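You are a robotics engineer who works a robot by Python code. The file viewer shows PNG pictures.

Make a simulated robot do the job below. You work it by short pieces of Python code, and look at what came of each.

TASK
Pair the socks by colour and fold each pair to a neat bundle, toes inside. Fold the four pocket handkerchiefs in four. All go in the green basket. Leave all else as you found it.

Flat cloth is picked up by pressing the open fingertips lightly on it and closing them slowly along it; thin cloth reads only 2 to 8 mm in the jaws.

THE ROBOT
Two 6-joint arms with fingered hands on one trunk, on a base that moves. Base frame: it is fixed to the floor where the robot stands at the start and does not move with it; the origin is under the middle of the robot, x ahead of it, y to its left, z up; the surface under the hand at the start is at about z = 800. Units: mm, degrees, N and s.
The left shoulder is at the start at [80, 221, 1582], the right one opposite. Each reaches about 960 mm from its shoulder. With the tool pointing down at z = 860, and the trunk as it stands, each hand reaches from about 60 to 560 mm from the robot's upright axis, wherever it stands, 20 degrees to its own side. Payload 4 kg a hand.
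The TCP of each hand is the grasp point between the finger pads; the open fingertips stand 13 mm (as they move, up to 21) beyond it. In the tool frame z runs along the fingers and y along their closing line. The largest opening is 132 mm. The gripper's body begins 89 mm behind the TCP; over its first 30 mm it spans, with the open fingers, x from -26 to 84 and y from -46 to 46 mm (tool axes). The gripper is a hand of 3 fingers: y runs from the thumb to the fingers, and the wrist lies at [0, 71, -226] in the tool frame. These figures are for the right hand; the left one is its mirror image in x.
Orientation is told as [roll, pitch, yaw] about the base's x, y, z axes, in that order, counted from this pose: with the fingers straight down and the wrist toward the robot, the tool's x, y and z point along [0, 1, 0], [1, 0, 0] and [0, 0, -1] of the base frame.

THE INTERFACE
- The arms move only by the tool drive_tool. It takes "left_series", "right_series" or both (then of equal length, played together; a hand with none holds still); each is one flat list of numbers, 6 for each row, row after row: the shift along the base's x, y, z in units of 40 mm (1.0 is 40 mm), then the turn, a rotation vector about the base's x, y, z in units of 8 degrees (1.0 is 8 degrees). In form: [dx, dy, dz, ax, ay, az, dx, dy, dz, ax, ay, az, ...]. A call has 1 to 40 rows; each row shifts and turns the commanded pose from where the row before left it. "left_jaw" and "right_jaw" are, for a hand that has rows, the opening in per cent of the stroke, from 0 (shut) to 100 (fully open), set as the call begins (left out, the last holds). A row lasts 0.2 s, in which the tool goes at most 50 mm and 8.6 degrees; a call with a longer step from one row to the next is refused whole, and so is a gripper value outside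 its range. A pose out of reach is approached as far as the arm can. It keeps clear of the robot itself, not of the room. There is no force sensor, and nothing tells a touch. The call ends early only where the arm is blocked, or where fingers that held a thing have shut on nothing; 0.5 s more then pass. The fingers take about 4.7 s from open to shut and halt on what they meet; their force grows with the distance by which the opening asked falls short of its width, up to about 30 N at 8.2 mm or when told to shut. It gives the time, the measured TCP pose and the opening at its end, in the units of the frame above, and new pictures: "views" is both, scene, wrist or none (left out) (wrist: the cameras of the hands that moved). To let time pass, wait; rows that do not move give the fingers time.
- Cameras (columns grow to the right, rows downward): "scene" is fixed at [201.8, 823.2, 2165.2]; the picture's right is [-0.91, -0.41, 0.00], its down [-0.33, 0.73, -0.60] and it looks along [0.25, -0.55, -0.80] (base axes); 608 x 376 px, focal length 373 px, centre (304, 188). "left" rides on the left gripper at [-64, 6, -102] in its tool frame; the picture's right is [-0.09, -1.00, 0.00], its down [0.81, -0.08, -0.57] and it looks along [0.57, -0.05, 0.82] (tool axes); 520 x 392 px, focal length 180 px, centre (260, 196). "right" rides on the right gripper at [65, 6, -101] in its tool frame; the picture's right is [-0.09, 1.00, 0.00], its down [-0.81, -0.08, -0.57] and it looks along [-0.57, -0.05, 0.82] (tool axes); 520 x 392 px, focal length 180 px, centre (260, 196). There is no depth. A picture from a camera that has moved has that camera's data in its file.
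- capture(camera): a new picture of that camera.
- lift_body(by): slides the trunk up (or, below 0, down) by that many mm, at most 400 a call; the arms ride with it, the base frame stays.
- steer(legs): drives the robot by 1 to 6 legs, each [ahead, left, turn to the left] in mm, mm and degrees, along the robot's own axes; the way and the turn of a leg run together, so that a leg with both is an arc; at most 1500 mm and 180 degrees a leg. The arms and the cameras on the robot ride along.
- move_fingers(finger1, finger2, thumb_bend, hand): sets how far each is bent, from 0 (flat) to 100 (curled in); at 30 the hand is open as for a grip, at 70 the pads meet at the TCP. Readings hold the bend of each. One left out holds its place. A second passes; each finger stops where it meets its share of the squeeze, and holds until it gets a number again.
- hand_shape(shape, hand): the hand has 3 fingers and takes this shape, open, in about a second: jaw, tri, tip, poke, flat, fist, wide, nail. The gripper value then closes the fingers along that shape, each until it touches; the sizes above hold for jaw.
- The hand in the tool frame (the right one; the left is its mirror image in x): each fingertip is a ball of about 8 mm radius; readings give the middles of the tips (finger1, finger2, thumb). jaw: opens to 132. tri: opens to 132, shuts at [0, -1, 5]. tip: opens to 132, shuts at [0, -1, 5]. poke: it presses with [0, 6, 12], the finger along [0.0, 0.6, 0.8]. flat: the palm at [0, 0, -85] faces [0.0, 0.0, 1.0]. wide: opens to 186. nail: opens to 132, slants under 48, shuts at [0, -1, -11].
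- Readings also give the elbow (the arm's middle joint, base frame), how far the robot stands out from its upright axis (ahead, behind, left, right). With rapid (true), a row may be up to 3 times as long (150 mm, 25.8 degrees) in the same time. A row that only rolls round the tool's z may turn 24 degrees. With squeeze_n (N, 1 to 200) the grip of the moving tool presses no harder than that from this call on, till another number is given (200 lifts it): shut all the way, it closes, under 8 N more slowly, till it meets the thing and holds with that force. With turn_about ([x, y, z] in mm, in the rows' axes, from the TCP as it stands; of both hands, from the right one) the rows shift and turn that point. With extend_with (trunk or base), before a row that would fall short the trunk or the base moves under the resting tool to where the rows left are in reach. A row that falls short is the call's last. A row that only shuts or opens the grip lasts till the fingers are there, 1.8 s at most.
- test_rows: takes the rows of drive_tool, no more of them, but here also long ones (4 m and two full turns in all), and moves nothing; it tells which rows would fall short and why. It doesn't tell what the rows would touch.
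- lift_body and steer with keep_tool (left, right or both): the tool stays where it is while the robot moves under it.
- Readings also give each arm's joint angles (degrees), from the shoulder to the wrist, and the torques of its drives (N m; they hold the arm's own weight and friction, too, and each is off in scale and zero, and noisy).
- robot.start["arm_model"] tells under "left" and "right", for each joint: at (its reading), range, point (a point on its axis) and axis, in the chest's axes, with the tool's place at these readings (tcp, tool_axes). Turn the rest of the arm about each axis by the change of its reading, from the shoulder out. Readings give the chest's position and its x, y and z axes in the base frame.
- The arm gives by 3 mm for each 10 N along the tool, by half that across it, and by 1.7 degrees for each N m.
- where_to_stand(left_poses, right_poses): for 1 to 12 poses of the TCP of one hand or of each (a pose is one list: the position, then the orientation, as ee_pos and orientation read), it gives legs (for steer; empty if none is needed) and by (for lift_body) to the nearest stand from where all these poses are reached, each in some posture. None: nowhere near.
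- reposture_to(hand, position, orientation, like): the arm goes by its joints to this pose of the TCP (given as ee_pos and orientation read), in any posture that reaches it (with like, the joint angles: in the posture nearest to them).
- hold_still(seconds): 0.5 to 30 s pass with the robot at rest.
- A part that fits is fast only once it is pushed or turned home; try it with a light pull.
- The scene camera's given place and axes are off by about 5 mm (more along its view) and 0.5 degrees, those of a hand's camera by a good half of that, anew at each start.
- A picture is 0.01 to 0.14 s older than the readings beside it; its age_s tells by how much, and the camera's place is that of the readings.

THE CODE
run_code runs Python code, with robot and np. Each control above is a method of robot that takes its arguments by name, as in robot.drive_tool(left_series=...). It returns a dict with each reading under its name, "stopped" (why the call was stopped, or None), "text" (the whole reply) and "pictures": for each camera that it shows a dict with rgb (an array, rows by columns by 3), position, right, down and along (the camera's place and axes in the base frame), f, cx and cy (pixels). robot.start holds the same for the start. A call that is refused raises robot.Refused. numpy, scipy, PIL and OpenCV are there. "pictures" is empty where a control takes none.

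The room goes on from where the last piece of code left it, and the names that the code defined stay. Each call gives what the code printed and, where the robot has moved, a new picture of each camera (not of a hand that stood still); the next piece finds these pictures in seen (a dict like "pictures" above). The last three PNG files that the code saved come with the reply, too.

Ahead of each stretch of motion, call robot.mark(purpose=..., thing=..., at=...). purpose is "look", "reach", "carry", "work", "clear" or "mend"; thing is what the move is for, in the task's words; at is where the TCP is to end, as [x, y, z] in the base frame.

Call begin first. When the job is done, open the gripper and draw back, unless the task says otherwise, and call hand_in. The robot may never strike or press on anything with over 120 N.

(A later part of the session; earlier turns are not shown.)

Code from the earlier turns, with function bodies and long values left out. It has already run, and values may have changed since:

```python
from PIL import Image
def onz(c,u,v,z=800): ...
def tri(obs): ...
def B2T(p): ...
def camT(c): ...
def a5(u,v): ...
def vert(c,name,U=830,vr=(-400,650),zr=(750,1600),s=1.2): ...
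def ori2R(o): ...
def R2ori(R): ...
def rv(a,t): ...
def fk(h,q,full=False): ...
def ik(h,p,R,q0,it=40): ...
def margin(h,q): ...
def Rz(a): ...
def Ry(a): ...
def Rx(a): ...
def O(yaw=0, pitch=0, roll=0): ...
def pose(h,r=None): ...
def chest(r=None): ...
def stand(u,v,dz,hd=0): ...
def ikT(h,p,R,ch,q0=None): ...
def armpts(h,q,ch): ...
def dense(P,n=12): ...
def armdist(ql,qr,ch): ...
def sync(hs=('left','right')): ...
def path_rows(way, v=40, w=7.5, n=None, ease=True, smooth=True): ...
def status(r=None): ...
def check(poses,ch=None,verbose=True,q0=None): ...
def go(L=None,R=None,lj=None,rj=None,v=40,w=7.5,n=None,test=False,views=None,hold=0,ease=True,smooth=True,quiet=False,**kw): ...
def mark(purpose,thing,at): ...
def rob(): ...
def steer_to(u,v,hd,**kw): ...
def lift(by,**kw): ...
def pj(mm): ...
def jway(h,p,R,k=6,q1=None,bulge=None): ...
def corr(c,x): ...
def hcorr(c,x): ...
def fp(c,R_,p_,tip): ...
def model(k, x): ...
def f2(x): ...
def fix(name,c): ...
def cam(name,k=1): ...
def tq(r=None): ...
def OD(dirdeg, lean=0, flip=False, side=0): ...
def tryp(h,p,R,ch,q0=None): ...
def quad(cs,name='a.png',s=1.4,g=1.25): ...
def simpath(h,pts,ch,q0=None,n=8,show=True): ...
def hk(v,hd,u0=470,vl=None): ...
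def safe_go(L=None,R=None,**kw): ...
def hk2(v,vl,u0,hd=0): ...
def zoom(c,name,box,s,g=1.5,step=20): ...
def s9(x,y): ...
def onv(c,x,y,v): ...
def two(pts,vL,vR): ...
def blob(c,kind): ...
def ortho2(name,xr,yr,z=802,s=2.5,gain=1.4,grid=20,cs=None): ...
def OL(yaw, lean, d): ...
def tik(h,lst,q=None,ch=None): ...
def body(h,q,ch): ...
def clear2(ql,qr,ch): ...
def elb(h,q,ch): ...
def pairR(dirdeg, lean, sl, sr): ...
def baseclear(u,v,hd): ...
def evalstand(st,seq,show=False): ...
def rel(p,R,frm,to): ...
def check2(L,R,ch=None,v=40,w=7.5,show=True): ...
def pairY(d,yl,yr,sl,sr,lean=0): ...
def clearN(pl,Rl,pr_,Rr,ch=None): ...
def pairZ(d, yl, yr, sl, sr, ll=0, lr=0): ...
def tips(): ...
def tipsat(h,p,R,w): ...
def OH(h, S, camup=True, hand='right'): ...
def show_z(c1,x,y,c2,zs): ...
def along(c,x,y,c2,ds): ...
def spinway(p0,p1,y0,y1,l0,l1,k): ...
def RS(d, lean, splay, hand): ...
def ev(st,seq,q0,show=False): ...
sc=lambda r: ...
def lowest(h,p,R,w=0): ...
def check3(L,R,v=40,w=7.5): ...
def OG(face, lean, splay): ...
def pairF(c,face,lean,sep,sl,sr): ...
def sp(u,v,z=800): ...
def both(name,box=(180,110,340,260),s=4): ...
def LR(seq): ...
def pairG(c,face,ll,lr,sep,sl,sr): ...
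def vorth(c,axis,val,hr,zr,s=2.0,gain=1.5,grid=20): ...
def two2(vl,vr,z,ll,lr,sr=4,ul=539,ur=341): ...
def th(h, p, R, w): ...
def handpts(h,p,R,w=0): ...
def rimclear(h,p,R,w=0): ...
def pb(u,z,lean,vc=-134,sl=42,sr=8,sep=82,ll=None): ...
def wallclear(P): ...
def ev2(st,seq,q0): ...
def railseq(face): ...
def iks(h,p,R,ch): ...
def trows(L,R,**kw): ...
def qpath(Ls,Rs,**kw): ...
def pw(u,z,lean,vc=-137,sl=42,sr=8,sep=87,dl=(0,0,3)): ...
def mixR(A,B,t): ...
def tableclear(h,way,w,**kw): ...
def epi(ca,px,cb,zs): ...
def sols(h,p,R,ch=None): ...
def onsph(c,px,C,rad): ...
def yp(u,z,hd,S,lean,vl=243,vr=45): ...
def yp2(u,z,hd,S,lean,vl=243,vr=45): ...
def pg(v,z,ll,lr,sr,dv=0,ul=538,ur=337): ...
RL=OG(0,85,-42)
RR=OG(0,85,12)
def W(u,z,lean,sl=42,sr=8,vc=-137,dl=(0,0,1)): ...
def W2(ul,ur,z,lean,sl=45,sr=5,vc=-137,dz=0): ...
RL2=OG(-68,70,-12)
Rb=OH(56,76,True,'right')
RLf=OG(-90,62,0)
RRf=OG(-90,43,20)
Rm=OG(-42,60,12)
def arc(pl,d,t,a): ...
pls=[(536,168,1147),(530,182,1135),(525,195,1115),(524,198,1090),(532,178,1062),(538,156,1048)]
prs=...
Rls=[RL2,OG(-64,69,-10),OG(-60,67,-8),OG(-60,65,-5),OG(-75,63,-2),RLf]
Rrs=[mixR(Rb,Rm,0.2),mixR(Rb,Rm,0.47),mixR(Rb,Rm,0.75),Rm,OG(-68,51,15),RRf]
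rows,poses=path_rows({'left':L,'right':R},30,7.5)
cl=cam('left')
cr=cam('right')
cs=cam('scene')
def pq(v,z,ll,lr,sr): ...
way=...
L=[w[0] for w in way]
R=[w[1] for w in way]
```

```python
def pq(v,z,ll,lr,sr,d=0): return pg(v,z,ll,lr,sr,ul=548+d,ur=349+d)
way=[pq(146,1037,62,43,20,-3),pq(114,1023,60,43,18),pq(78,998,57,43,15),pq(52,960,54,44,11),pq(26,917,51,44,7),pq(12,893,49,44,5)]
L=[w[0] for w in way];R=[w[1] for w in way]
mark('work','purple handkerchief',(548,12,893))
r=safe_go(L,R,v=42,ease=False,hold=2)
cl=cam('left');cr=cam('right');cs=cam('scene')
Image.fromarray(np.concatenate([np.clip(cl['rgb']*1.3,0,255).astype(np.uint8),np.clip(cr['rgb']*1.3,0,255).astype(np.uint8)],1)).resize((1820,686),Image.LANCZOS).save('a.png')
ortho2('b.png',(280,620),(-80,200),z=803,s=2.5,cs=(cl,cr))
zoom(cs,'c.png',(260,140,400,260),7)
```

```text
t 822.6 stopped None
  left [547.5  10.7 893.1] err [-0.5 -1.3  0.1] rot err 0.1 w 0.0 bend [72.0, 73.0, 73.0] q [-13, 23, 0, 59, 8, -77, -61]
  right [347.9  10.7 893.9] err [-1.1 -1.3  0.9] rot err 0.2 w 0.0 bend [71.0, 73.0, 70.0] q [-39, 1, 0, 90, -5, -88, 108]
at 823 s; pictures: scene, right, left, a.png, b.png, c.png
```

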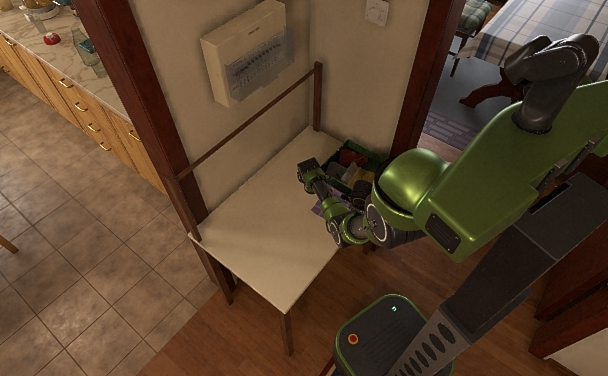

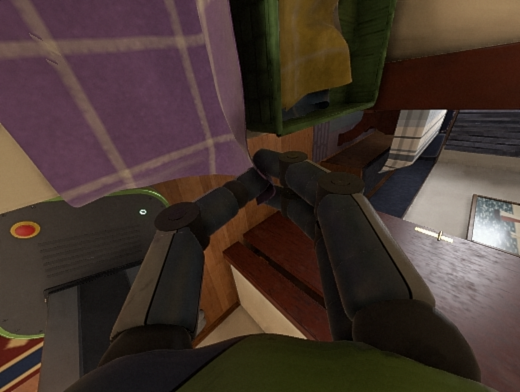

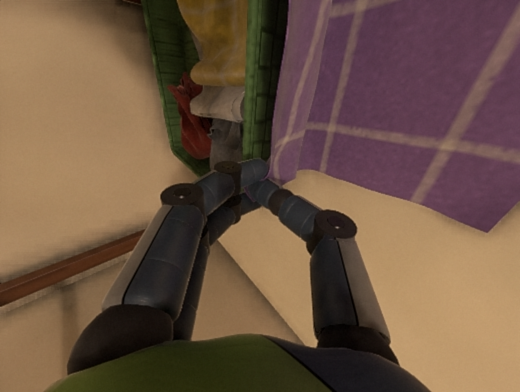

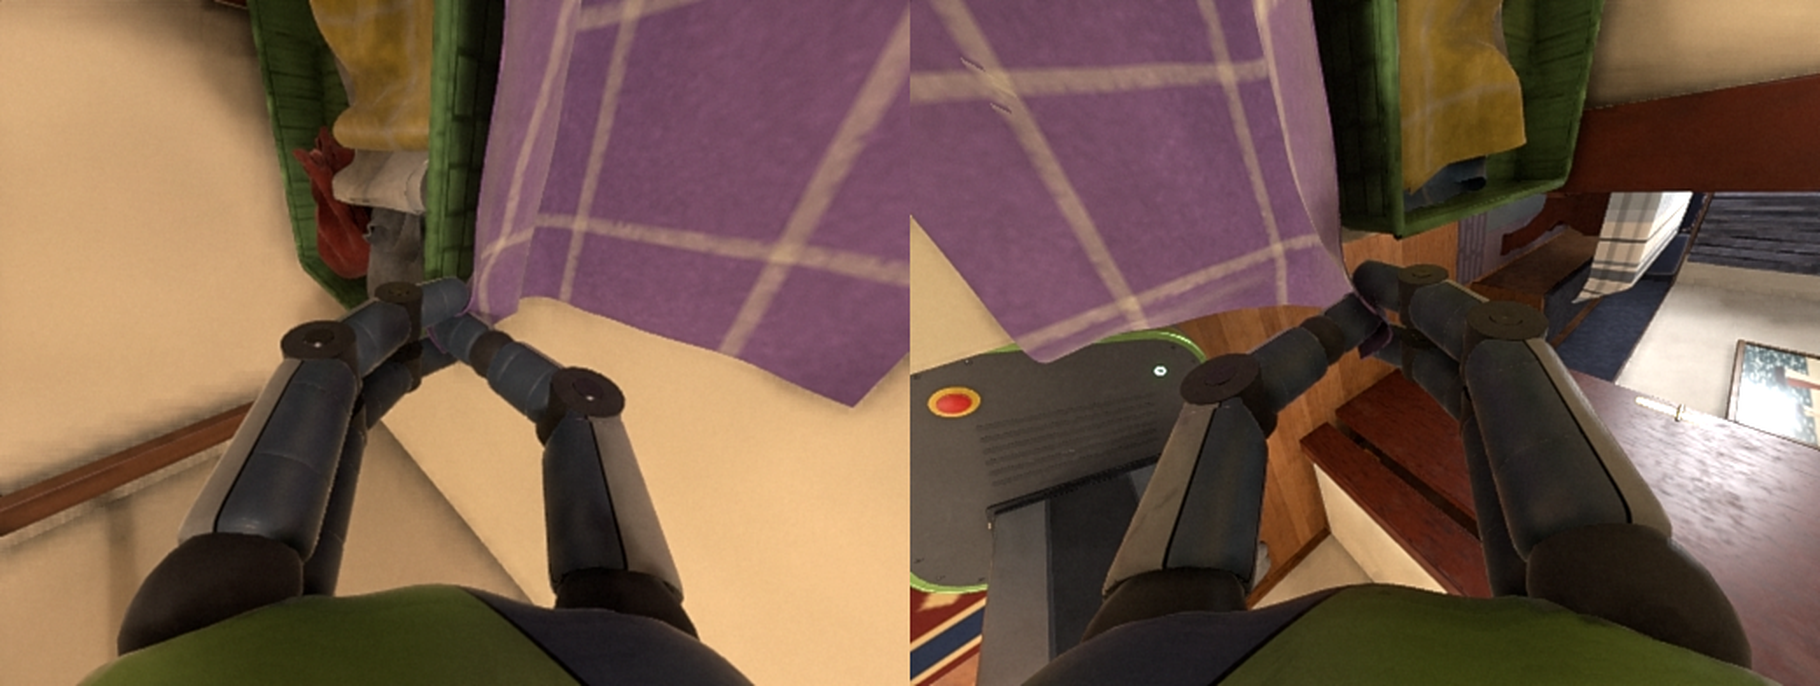

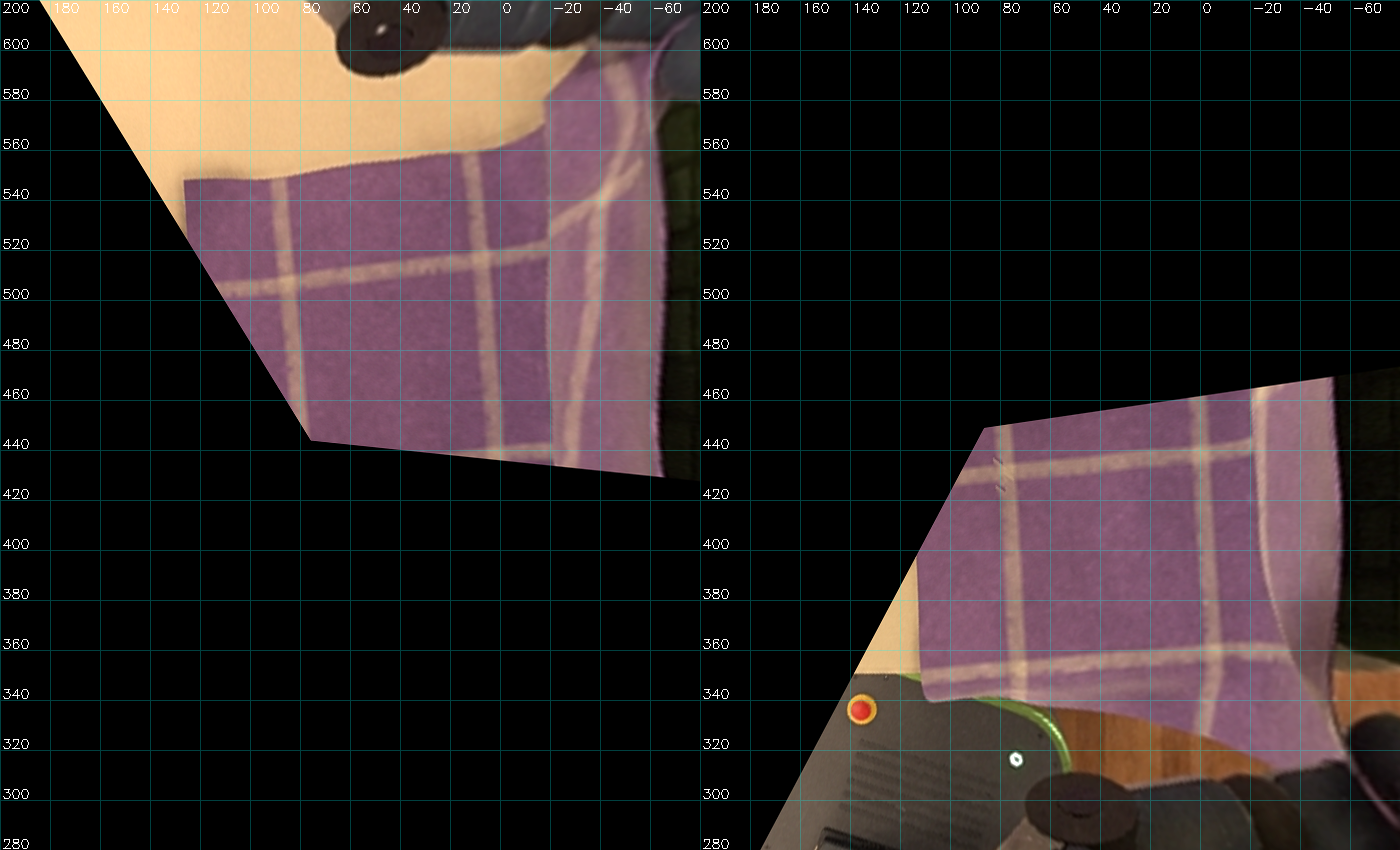

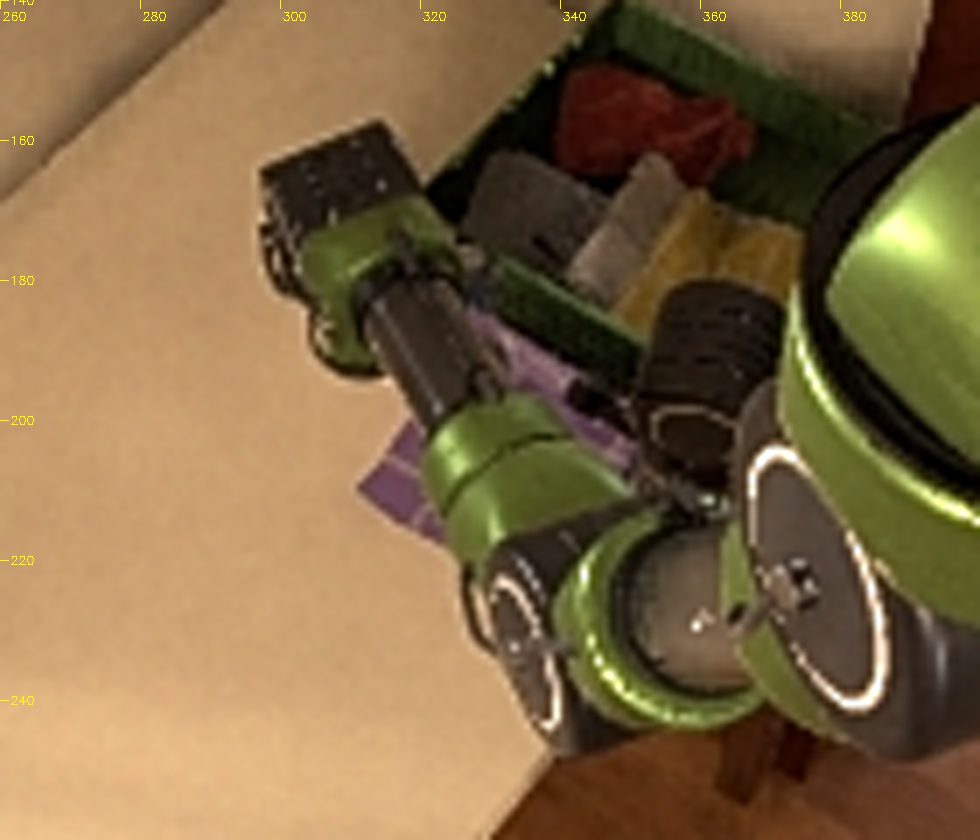

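```python
way=[two2(24,22,884,48,44,ul=545,ur=346),two2(50,44,870,46,43,ul=540,ur=341),two2(81,69,848,43,40,ul=533,ur=334),two2(97,83,831,40,39,ul=530,ur=331)]
L=[w[0] for w in way];R=[w[1] for w in way]
mark('work','purple handkerchief',(529,104,826))
r=safe_go(L,R,v=22,hold=2)
cl=cam('left');cr=cam('right')
ortho2('b.png',(280,620),(-80,200),z=806,s=2.5,cs=(cl,cr))
both('c.png',(160,30,400,260),3)
```

```text
t 824.4 stopped None
  left [529.9  95.  831.5] err [-0.1 -2.   0.5] rot err 0.2 w 0.0 bend [72.0, 73.0, 73.0] q [-9, 18, 0, 59, 0, -76, -63]
  right [330.4  81.7 831.4] err [-0.6 -1.3  0.4] rot err 0.2 w 0.0 bend [71.0, 73.0, 70.0] q [-47, 4, 0, 78, -1, -78, 116]
at 824 s; pictures: scene, right, left, b.png, c.png
```

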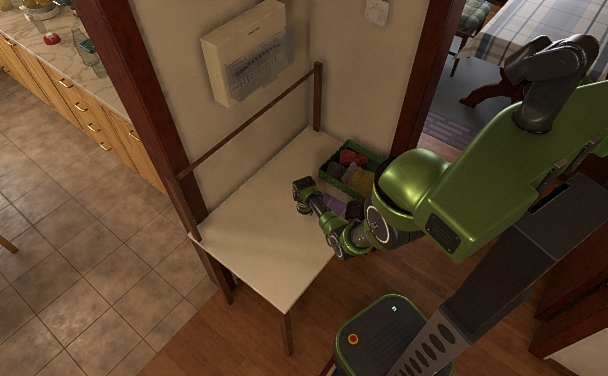

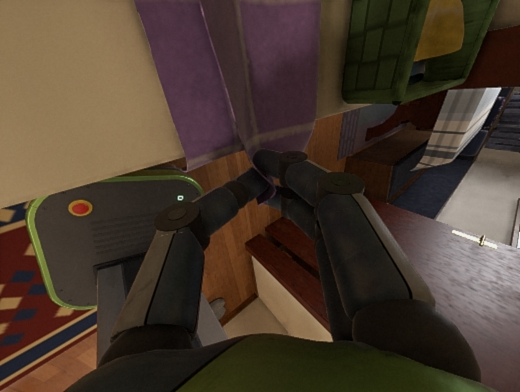

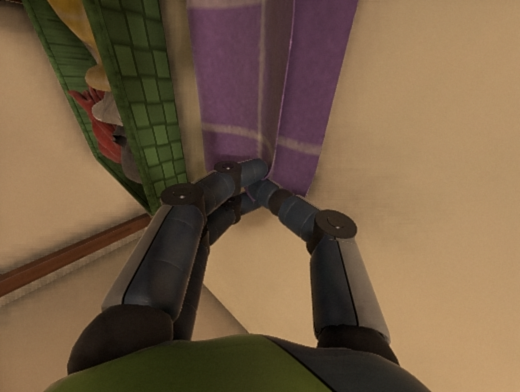

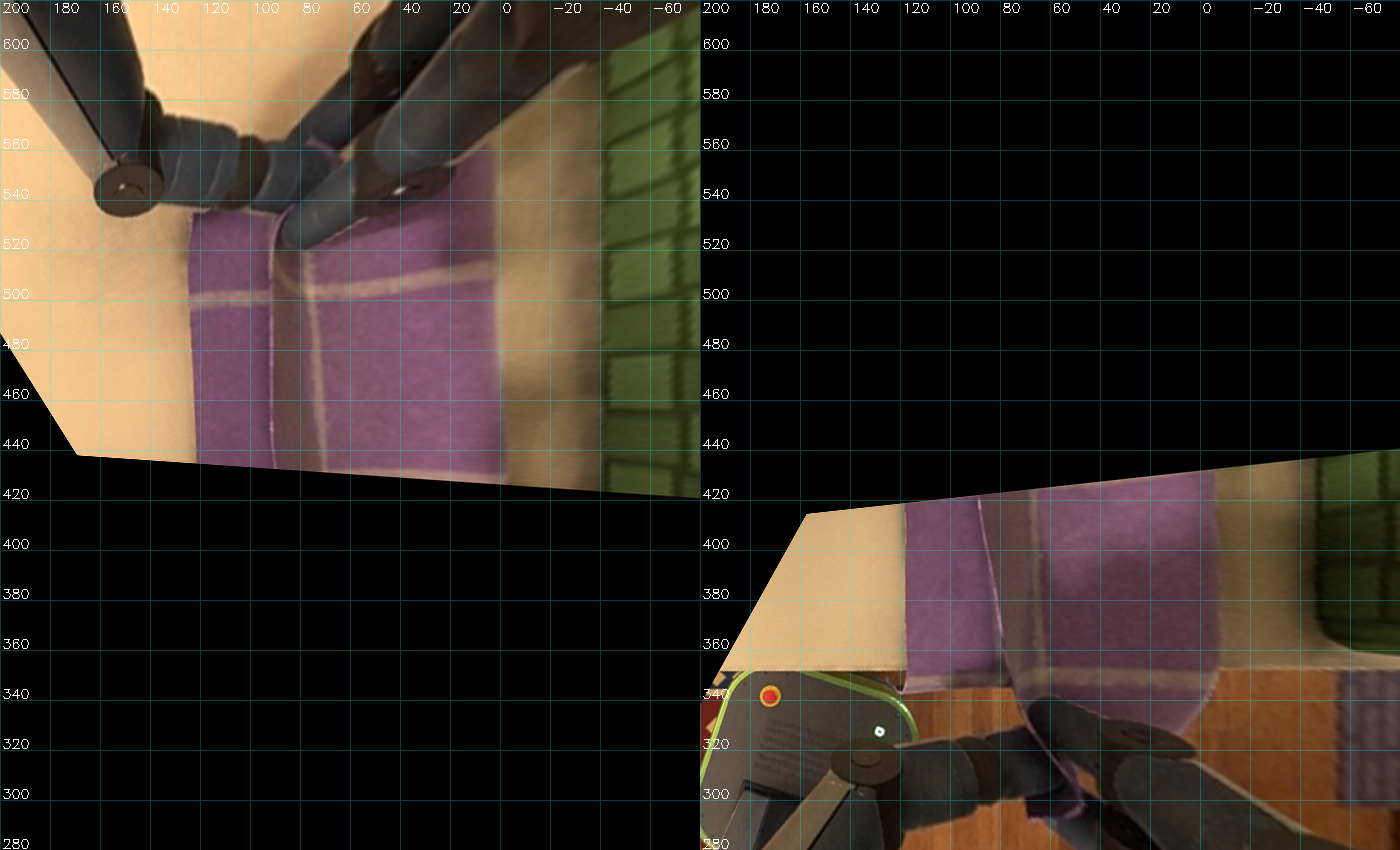

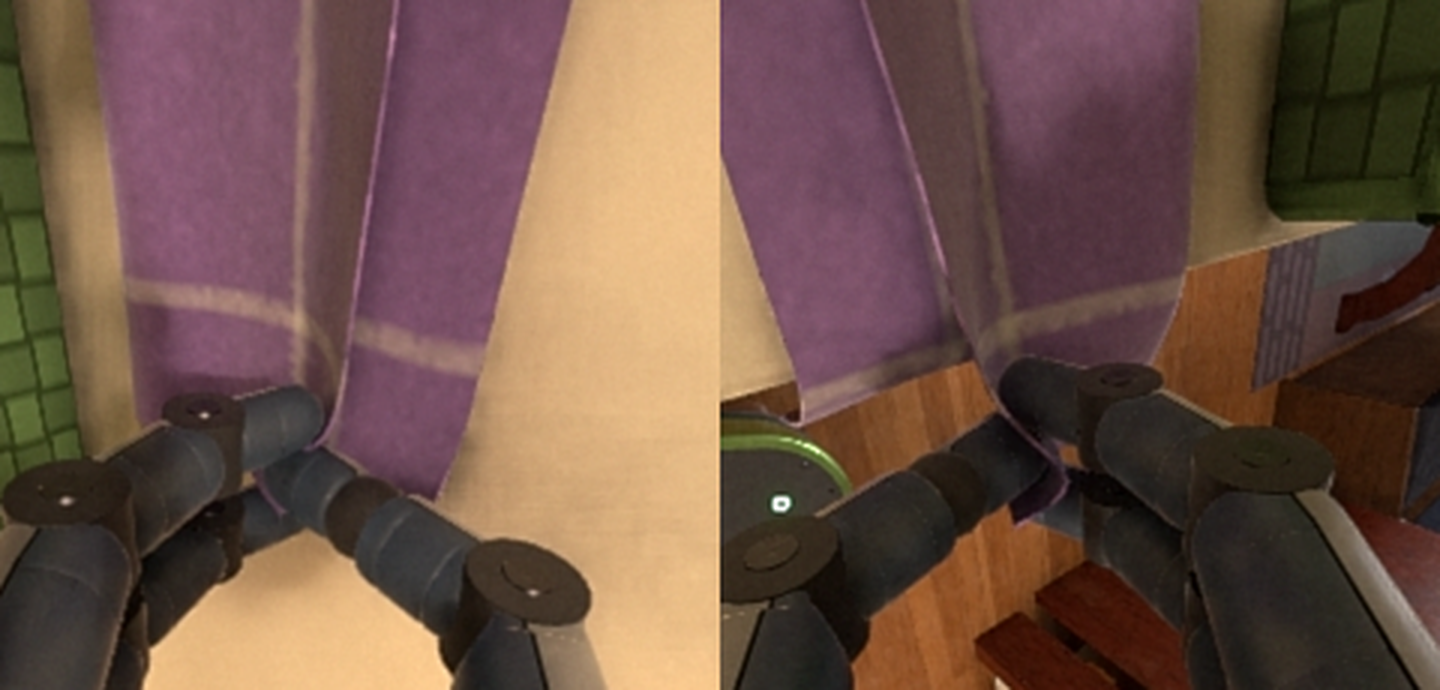

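```python
w0=two2(104,96,826,39,38,ul=529,ur=331)
r=safe_go([w0[0]],[w0[1]],n=3,quiet=True)
mark('clear','purple handkerchief',(529,146,838))
r=go([w0[0]],[w0[1]],lj=15,rj=15,n=1,hold=2,quiet=True)
way=[two2(128,120,827,39,38,ul=529,ur=328),two2(146,138,838,40,39,ul=529,ur=319)]
L=[w[0] for w in way];R=[w[1] for w in way]
r=safe_go(L,R,v=14,hold=1)
cl=cam('left');cr=cam('right')
ortho2('b.png',(280,620),(-80,200),z=806,s=2.5,cs=(cl,cr))
both('c.png',(160,30,400,260),3)
```

```text
t 828.7 stopped None
  left [528.  144.  838.7] err [-1.  -2.   0.7] rot err 0.1 w 19.4 bend [64.0, 64.0, 64.0] q [-3, 13, 0, 66, 0, -79, -69]
  right [318.2 136.5 838.8] err [-0.8 -1.5  0.8] rot err 0.4 w 20.1 bend [64.0, 64.0, 64.0] q [-54, 6, 0, 75, -1, -78, 124]
at 829 s; pictures: scene, right, left, b.png, c.png
```

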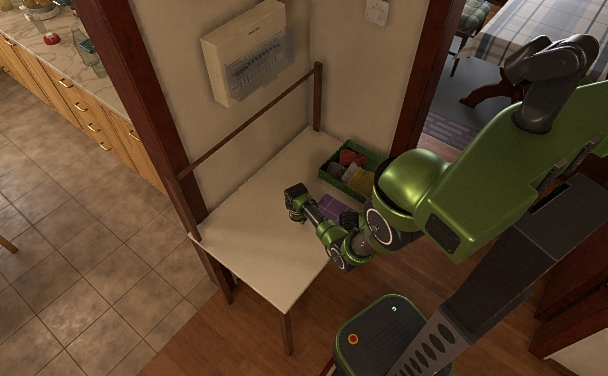

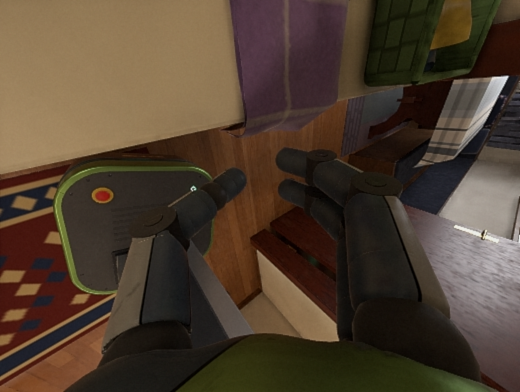

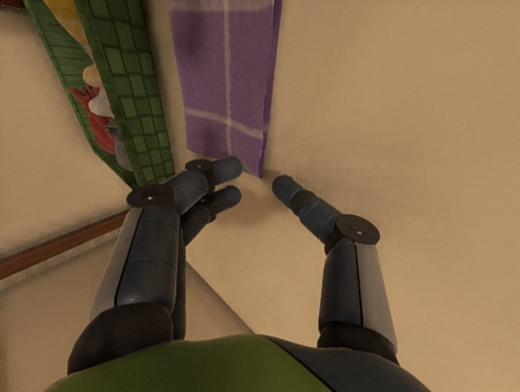

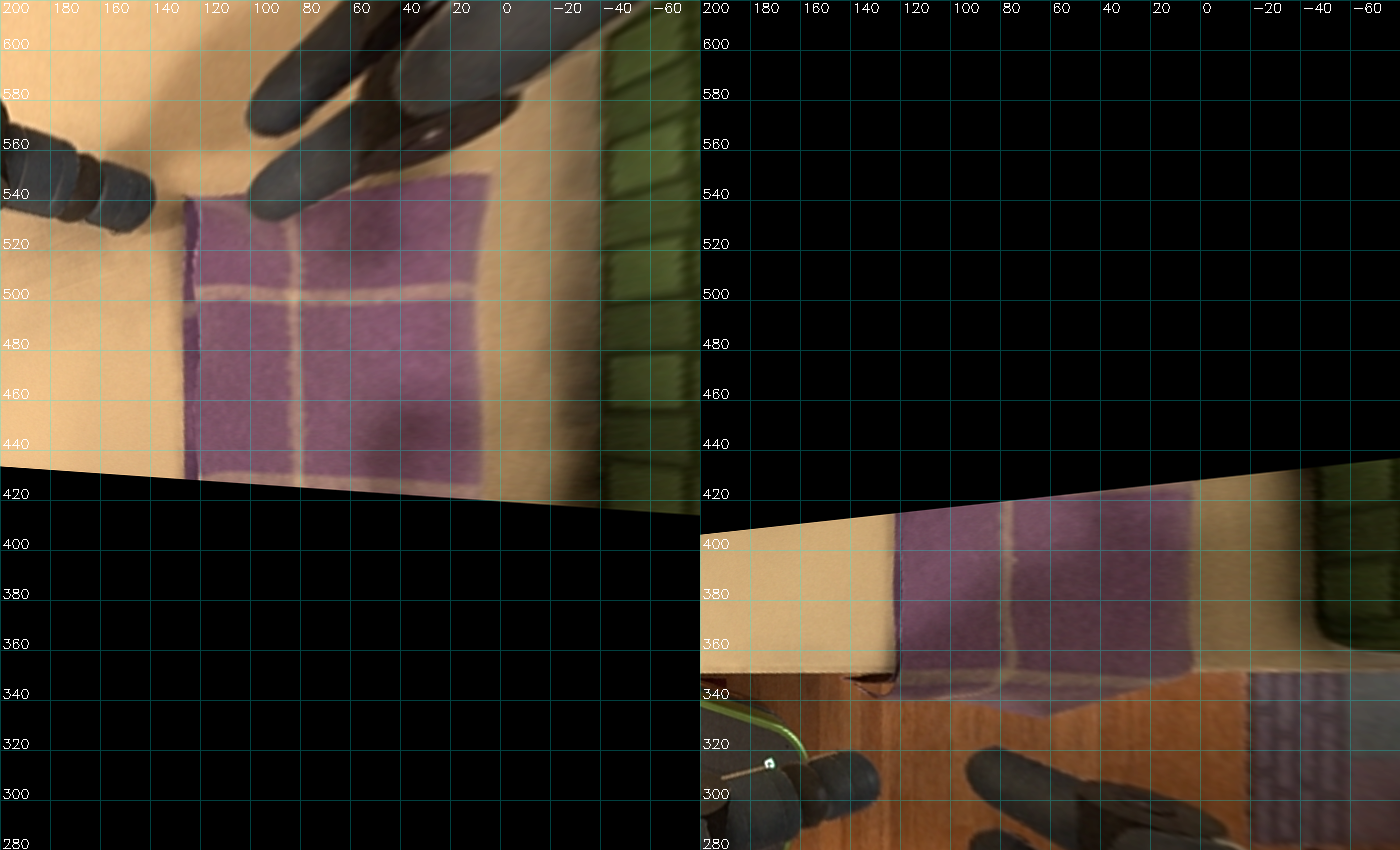

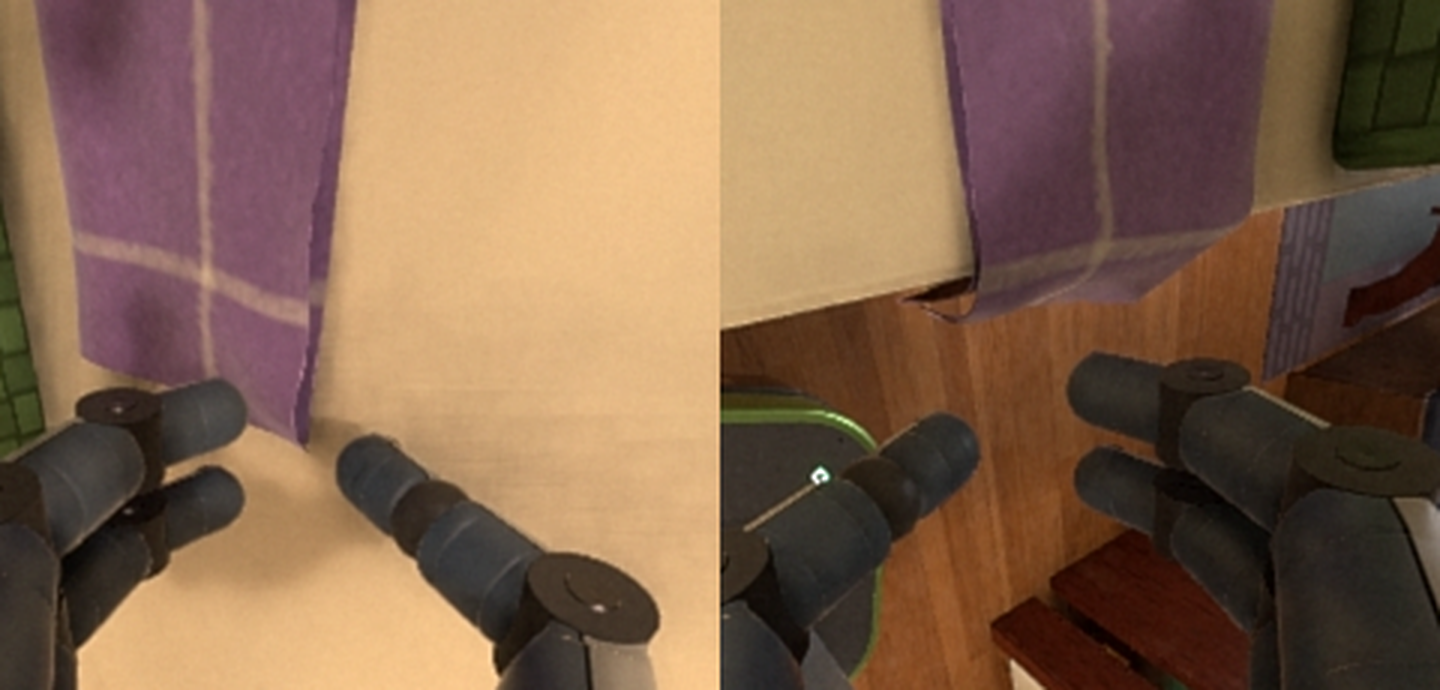

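```python
L=[((520,176,885),OG(-82,47,0)),((450,184,895),OG(-55,52,0)),((350,160,880),OG(-25,62,-18)),((292,132,830),OG(0,76,-38)),((296,116,786),OG(0,85,-42))]
R=[((305,135,858),OG(-72,42,10)),((288,88,870),OG(-35,50,12)),((284,38,855),OG(-5,62,14)),((283,17,820),OG(0,76,14)),((292,16,786),OG(0,85,12))]
mark('reach','purple handkerchief',(296,116,786))
r=safe_go(L,R,lj=44,rj=44,v=36,hold=1)
cl=cam('left');cr=cam('right')
zoom(cl,'b.png',(170,0,370,240),5,1.9)
zoom(cr,'c.png',(170,0,370,240),5,1.9)
```

```text
t 834.5 stopped None
  left [295.7 114.1 786.9] err [-0.3 -1.9  0.9] rot err 0.3 w 57.8 bend [52.0, 52.0, 53.0] q [-59, -17, 0, 61, -86, -23, 113]
  right [291.7  14.3 786.2] err [-0.3 -1.7  0.2] rot err 0.3 w 57.4 bend [52.0, 53.0, 53.0] q [-11, -21, 0, 65, 87, -14, -100]
at 835 s; pictures: scene, right, left, b.png, c.png
```

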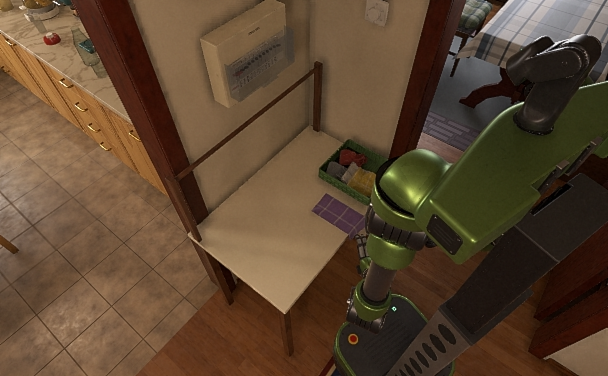

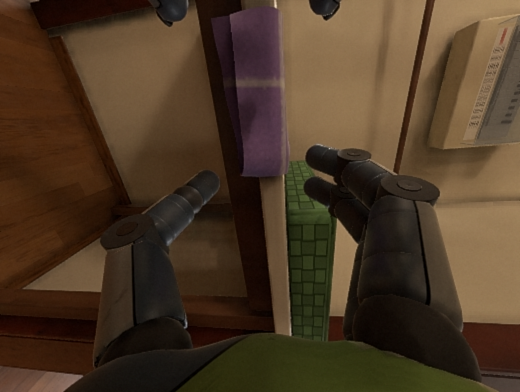

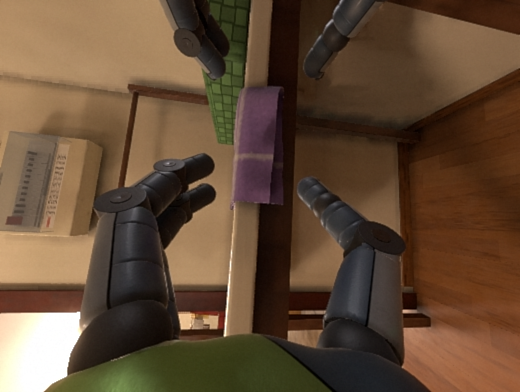

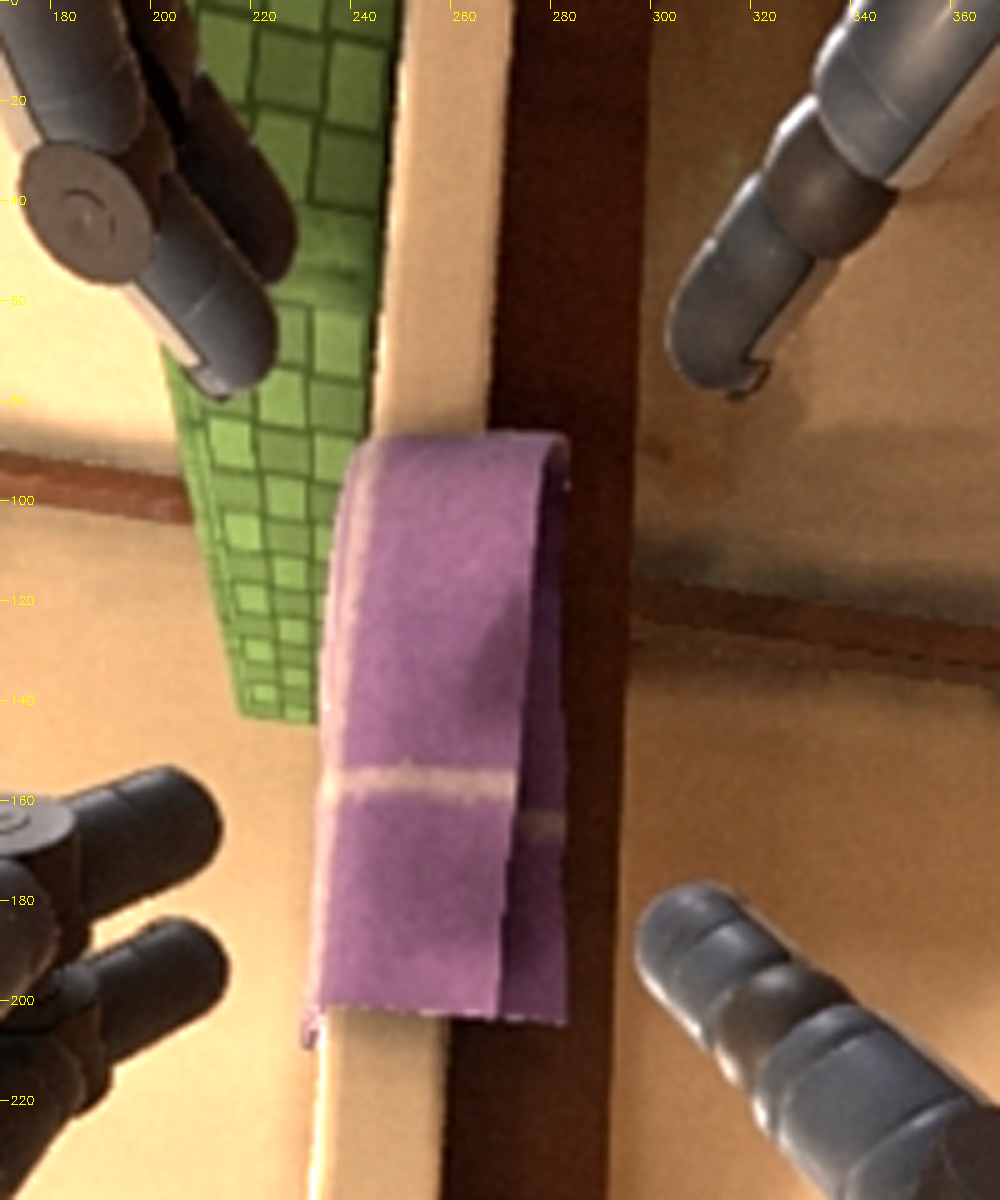

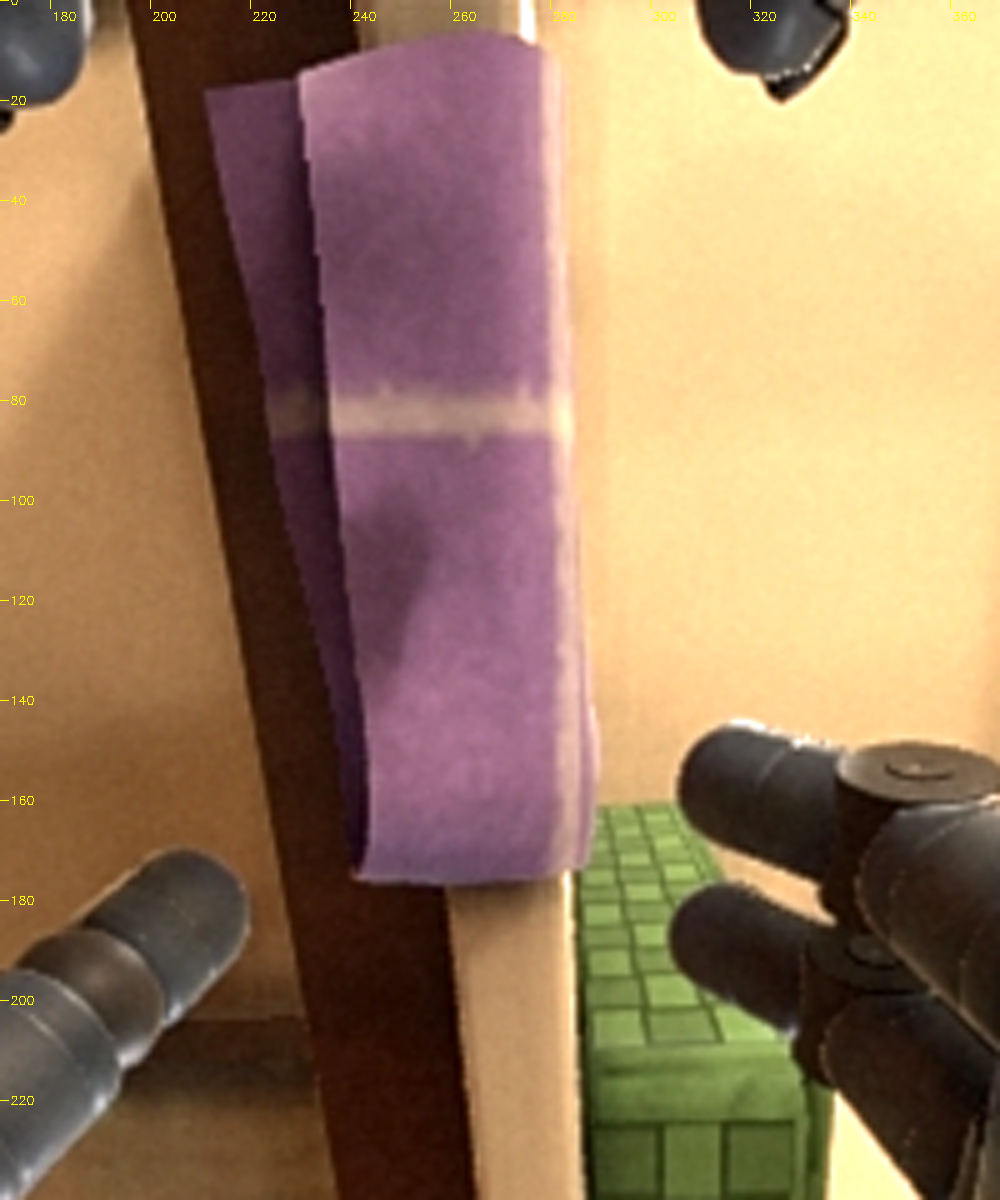

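```python
print('tube end',tri([(cl,283,87),(cr,241,175.5)]))
print('bottom corner',tri([(cl,283,205),(cr,211,18)]))
print('top corner',tri([(cl,269.5,203.5),(cr,230,15)]))
print('top line end',tri([(cl,273,157),(cr,236,83)]))
print('bot line end',tri([(cl,283,165),(cr,224,83)]))
```

```text
tube end (array([329.33833459,   7.8642644 , 763.03334307]), [np.float64(1.0763330488981528), np.float64(1.0763330488982028)])
bottom corner (array([342.5299961 , 121.25976245, 754.09354574]), [np.float64(1.351320998880201), np.float64(1.3513209988801709)])
top corner (array([342.33593924, 120.78729833, 767.83148501]), [np.float64(1.6218209943627093), np.float64(1.6218209943628326)])
top line end (array([331.99135999,  77.98097635, 768.55723086]), [np.float64(1.1584194236840837), np.float64(1.1584194236842134)])
bot line end (array([343.21882831,  81.13760582, 756.04991927]), [np.float64(1.5187412246436942), np.float64(1.5187412246435767)])
at 835 s; pictures: none, as the robot has not moved
```

```python
w=57.6
hl=[(322,108,746),(350,108,744),(350,108,756),(341,108,766),(330,108,777),(325,108,791)]
hr=[(314,23,750),(344,23,748),(345,23,758),(336,23,768),(326,23,779),(322,23,792)]
L=[(th('left',p,RL,w),RL) for p in hl];R=[(th('right',p,RR,w),RR) for p in hr]
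print(tableclear('left',L,w),tableclear('right',R,w))
mark('reach','purple handkerchief',(328,110,811))
r=safe_go(L,R,v=10,hold=1)
cl=cam('left');cr=cam('right')
zoom(cl,'b.png',(170,40,370,260),5,1.9)
zoom(cr,'c.png',(150,0,350,240),5,1.9)
tips()
```

```text
6 4
t 837.9 stopped None
  left [325.1 108.8 829.1] err [-0.3 -1.8 -0.1] rot err 0.3 w 57.8 bend [52.0, 52.0, 53.0] q [-48, -21, 0, 74, -62, -17, 81]
  right [320.9  20.5 830.1] err [-0.6 -1.7 -0.2] rot err 0.3 w 57.4 bend [52.0, 53.0, 53.0] q [-15, -23, 0, 77, 50, -15, -59]
left [[-11.9, 36.3, 6.3], [12.4, 36.8, 5.3], [0.0, -37.2, 5.8]] [[324.9, 95.5, 865.5], [340.4, 114.2, 864.8], [326.2, 105.1, 791.6]]
right [[12.3, 37.4, 4.6], [-11.6, 37.3, 5.5], [0.0, -38.0, 4.8]] [[326.1, 33.3, 867.2], [332.0, 10.1, 866.5], [322.2, 21.7, 791.8]]
at 838 s; pictures: scene, right, left, b.png, c.png
```

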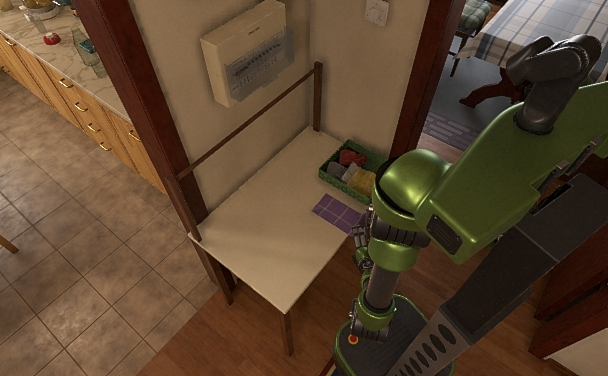

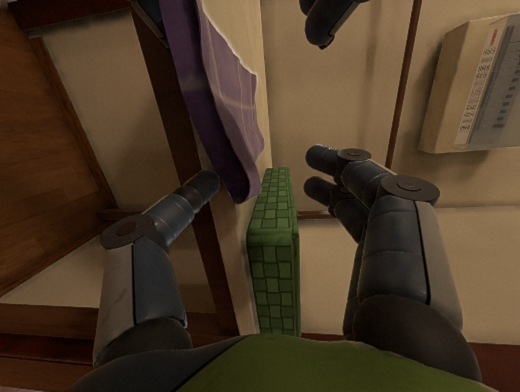

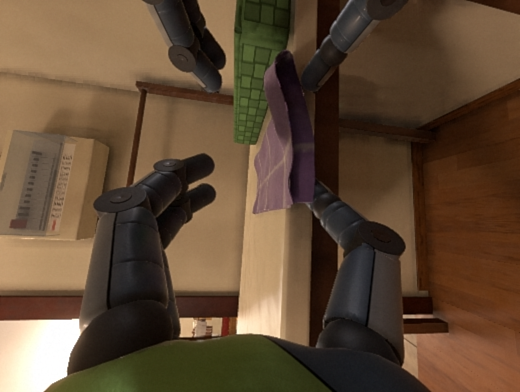

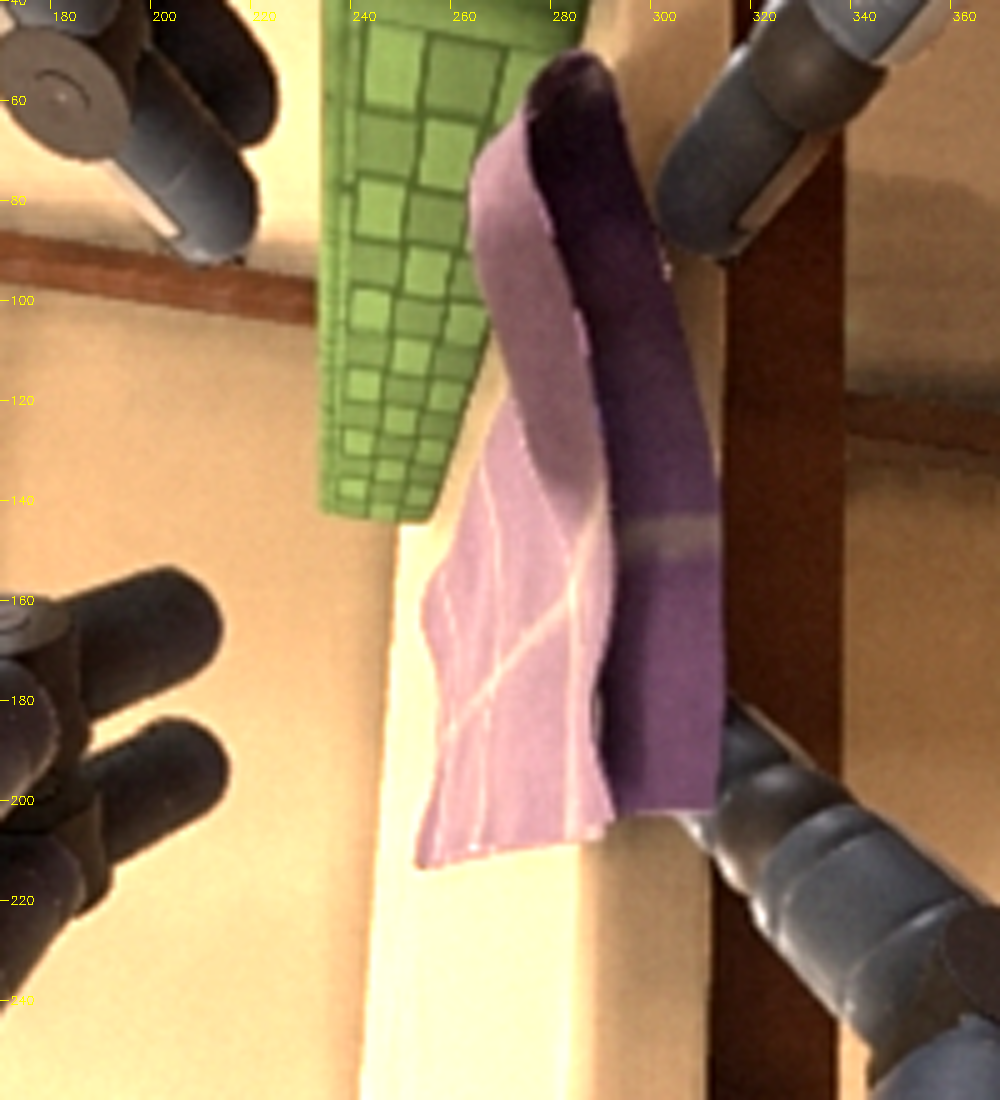

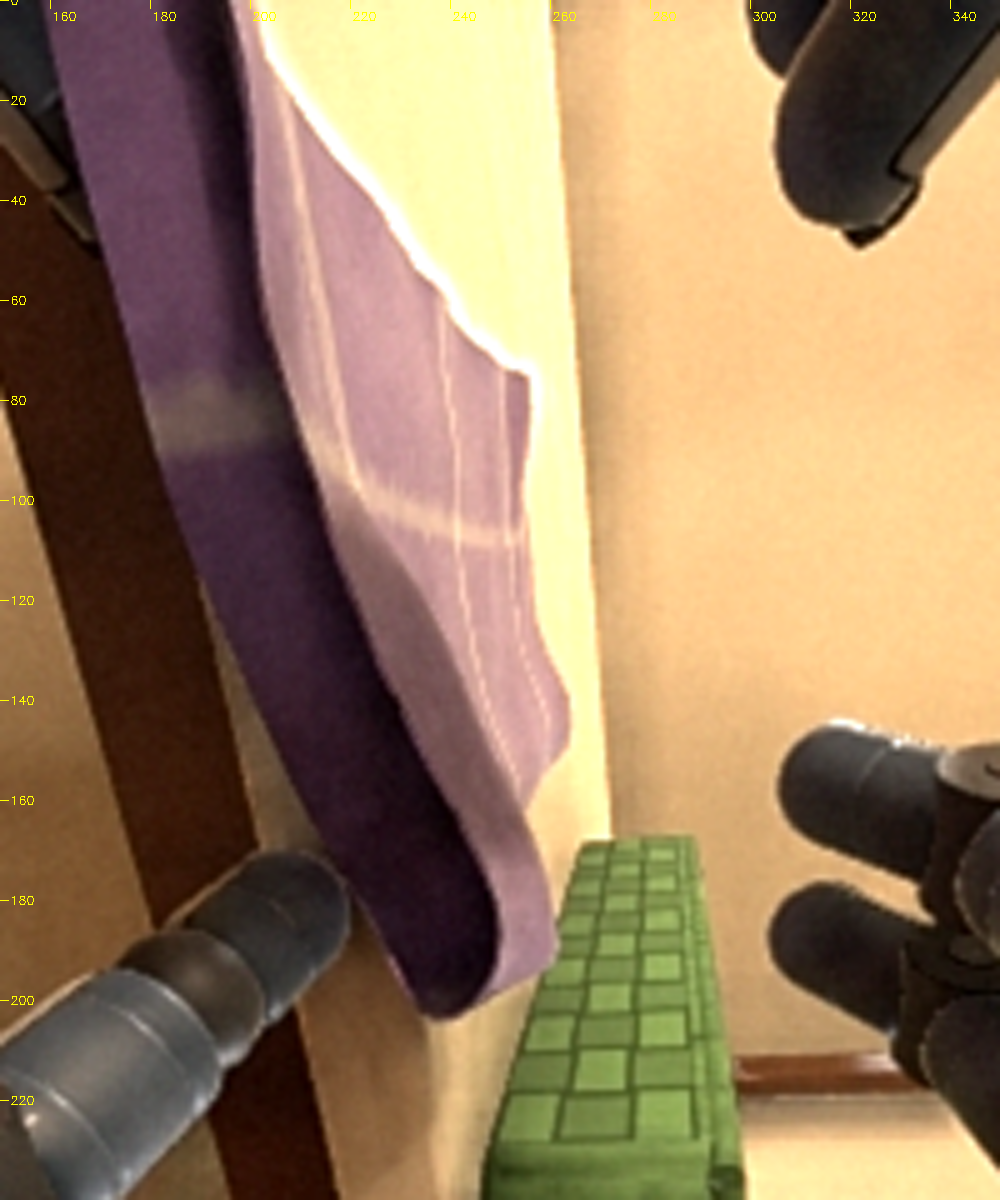

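```python
print('tube end',tri([(cl,287,51),(cr,237,204)]))
print('bot line end',tri([(cl,314,146),(cr,180,85)]))
print('top line end',tri([(cl,291.5,142),(cr,209,86)]))
print('bottom corner',onv(cl,312,202,121),'top corner',onv(cl,292,204,120))
```

```text
tube end (array([318.9454963 ,   5.23906421, 812.14093864]), [np.float64(0.301005257835679), np.float64(0.30100525783555204)])
bot line end (array([314.97426315,  78.57595529, 791.81246067]), [np.float64(1.3263604221240881), np.float64(1.3263604221241847)])
top line end (array([317.06119701,  76.62391054, 807.12379525]), [np.float64(1.1552732585939234), np.float64(1.15527325859413)])
bottom corner [281.23180695 121.         805.79745577] top corner [310.24472189 120.         805.96132362]
at 838 s; pictures: none, as the robot has not moved
```

```python
r=go([((329,110,824),RL),((330,110,811),RL)],[((328,22,824),RR),((329,22,811),RR)],lj=0,rj=0,n=10,hold=3)
cl=cam('left');cr=cam('right')
zoom(cl,'b.png',(190,40,350,260),5,1.9)
zoom(cr,'c.png',(170,20,330,240),5,1.9)
tips()
```

```text
t 841.0 stopped None
  left [330.1 106.9 811.7] err [ 0.1 -3.1  0.7] rot err 0.3 w 0.0 bend [71.0, 71.0, 70.0] q [-47, -18, 0, 68, -72, -15, 90]
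  right [327.8  20.8 810.6] err [-1.2 -1.2 -0.4] rot err 0.4 w 0.0 bend [71.0, 70.0, 70.0] q [-15, -20, 0, 70, 60, -13, -70]
left [[-12.4, 5.8, 6.4], [11.8, 4.5, 5.4], [-0.5, -5.3, 3.9]] [[327.0, 93.4, 817.7], [342.3, 112.0, 815.2], [332.2, 104.0, 806.2]]
right [[11.4, 6.5, 5.8], [-11.6, 5.5, 6.4], [-0.1, -5.7, 4.9]] [[331.6, 33.2, 816.8], [337.0, 10.8, 815.3], [332.1, 21.8, 804.5]]
at 841 s; pictures: scene, right, left, b.png, c.png
```

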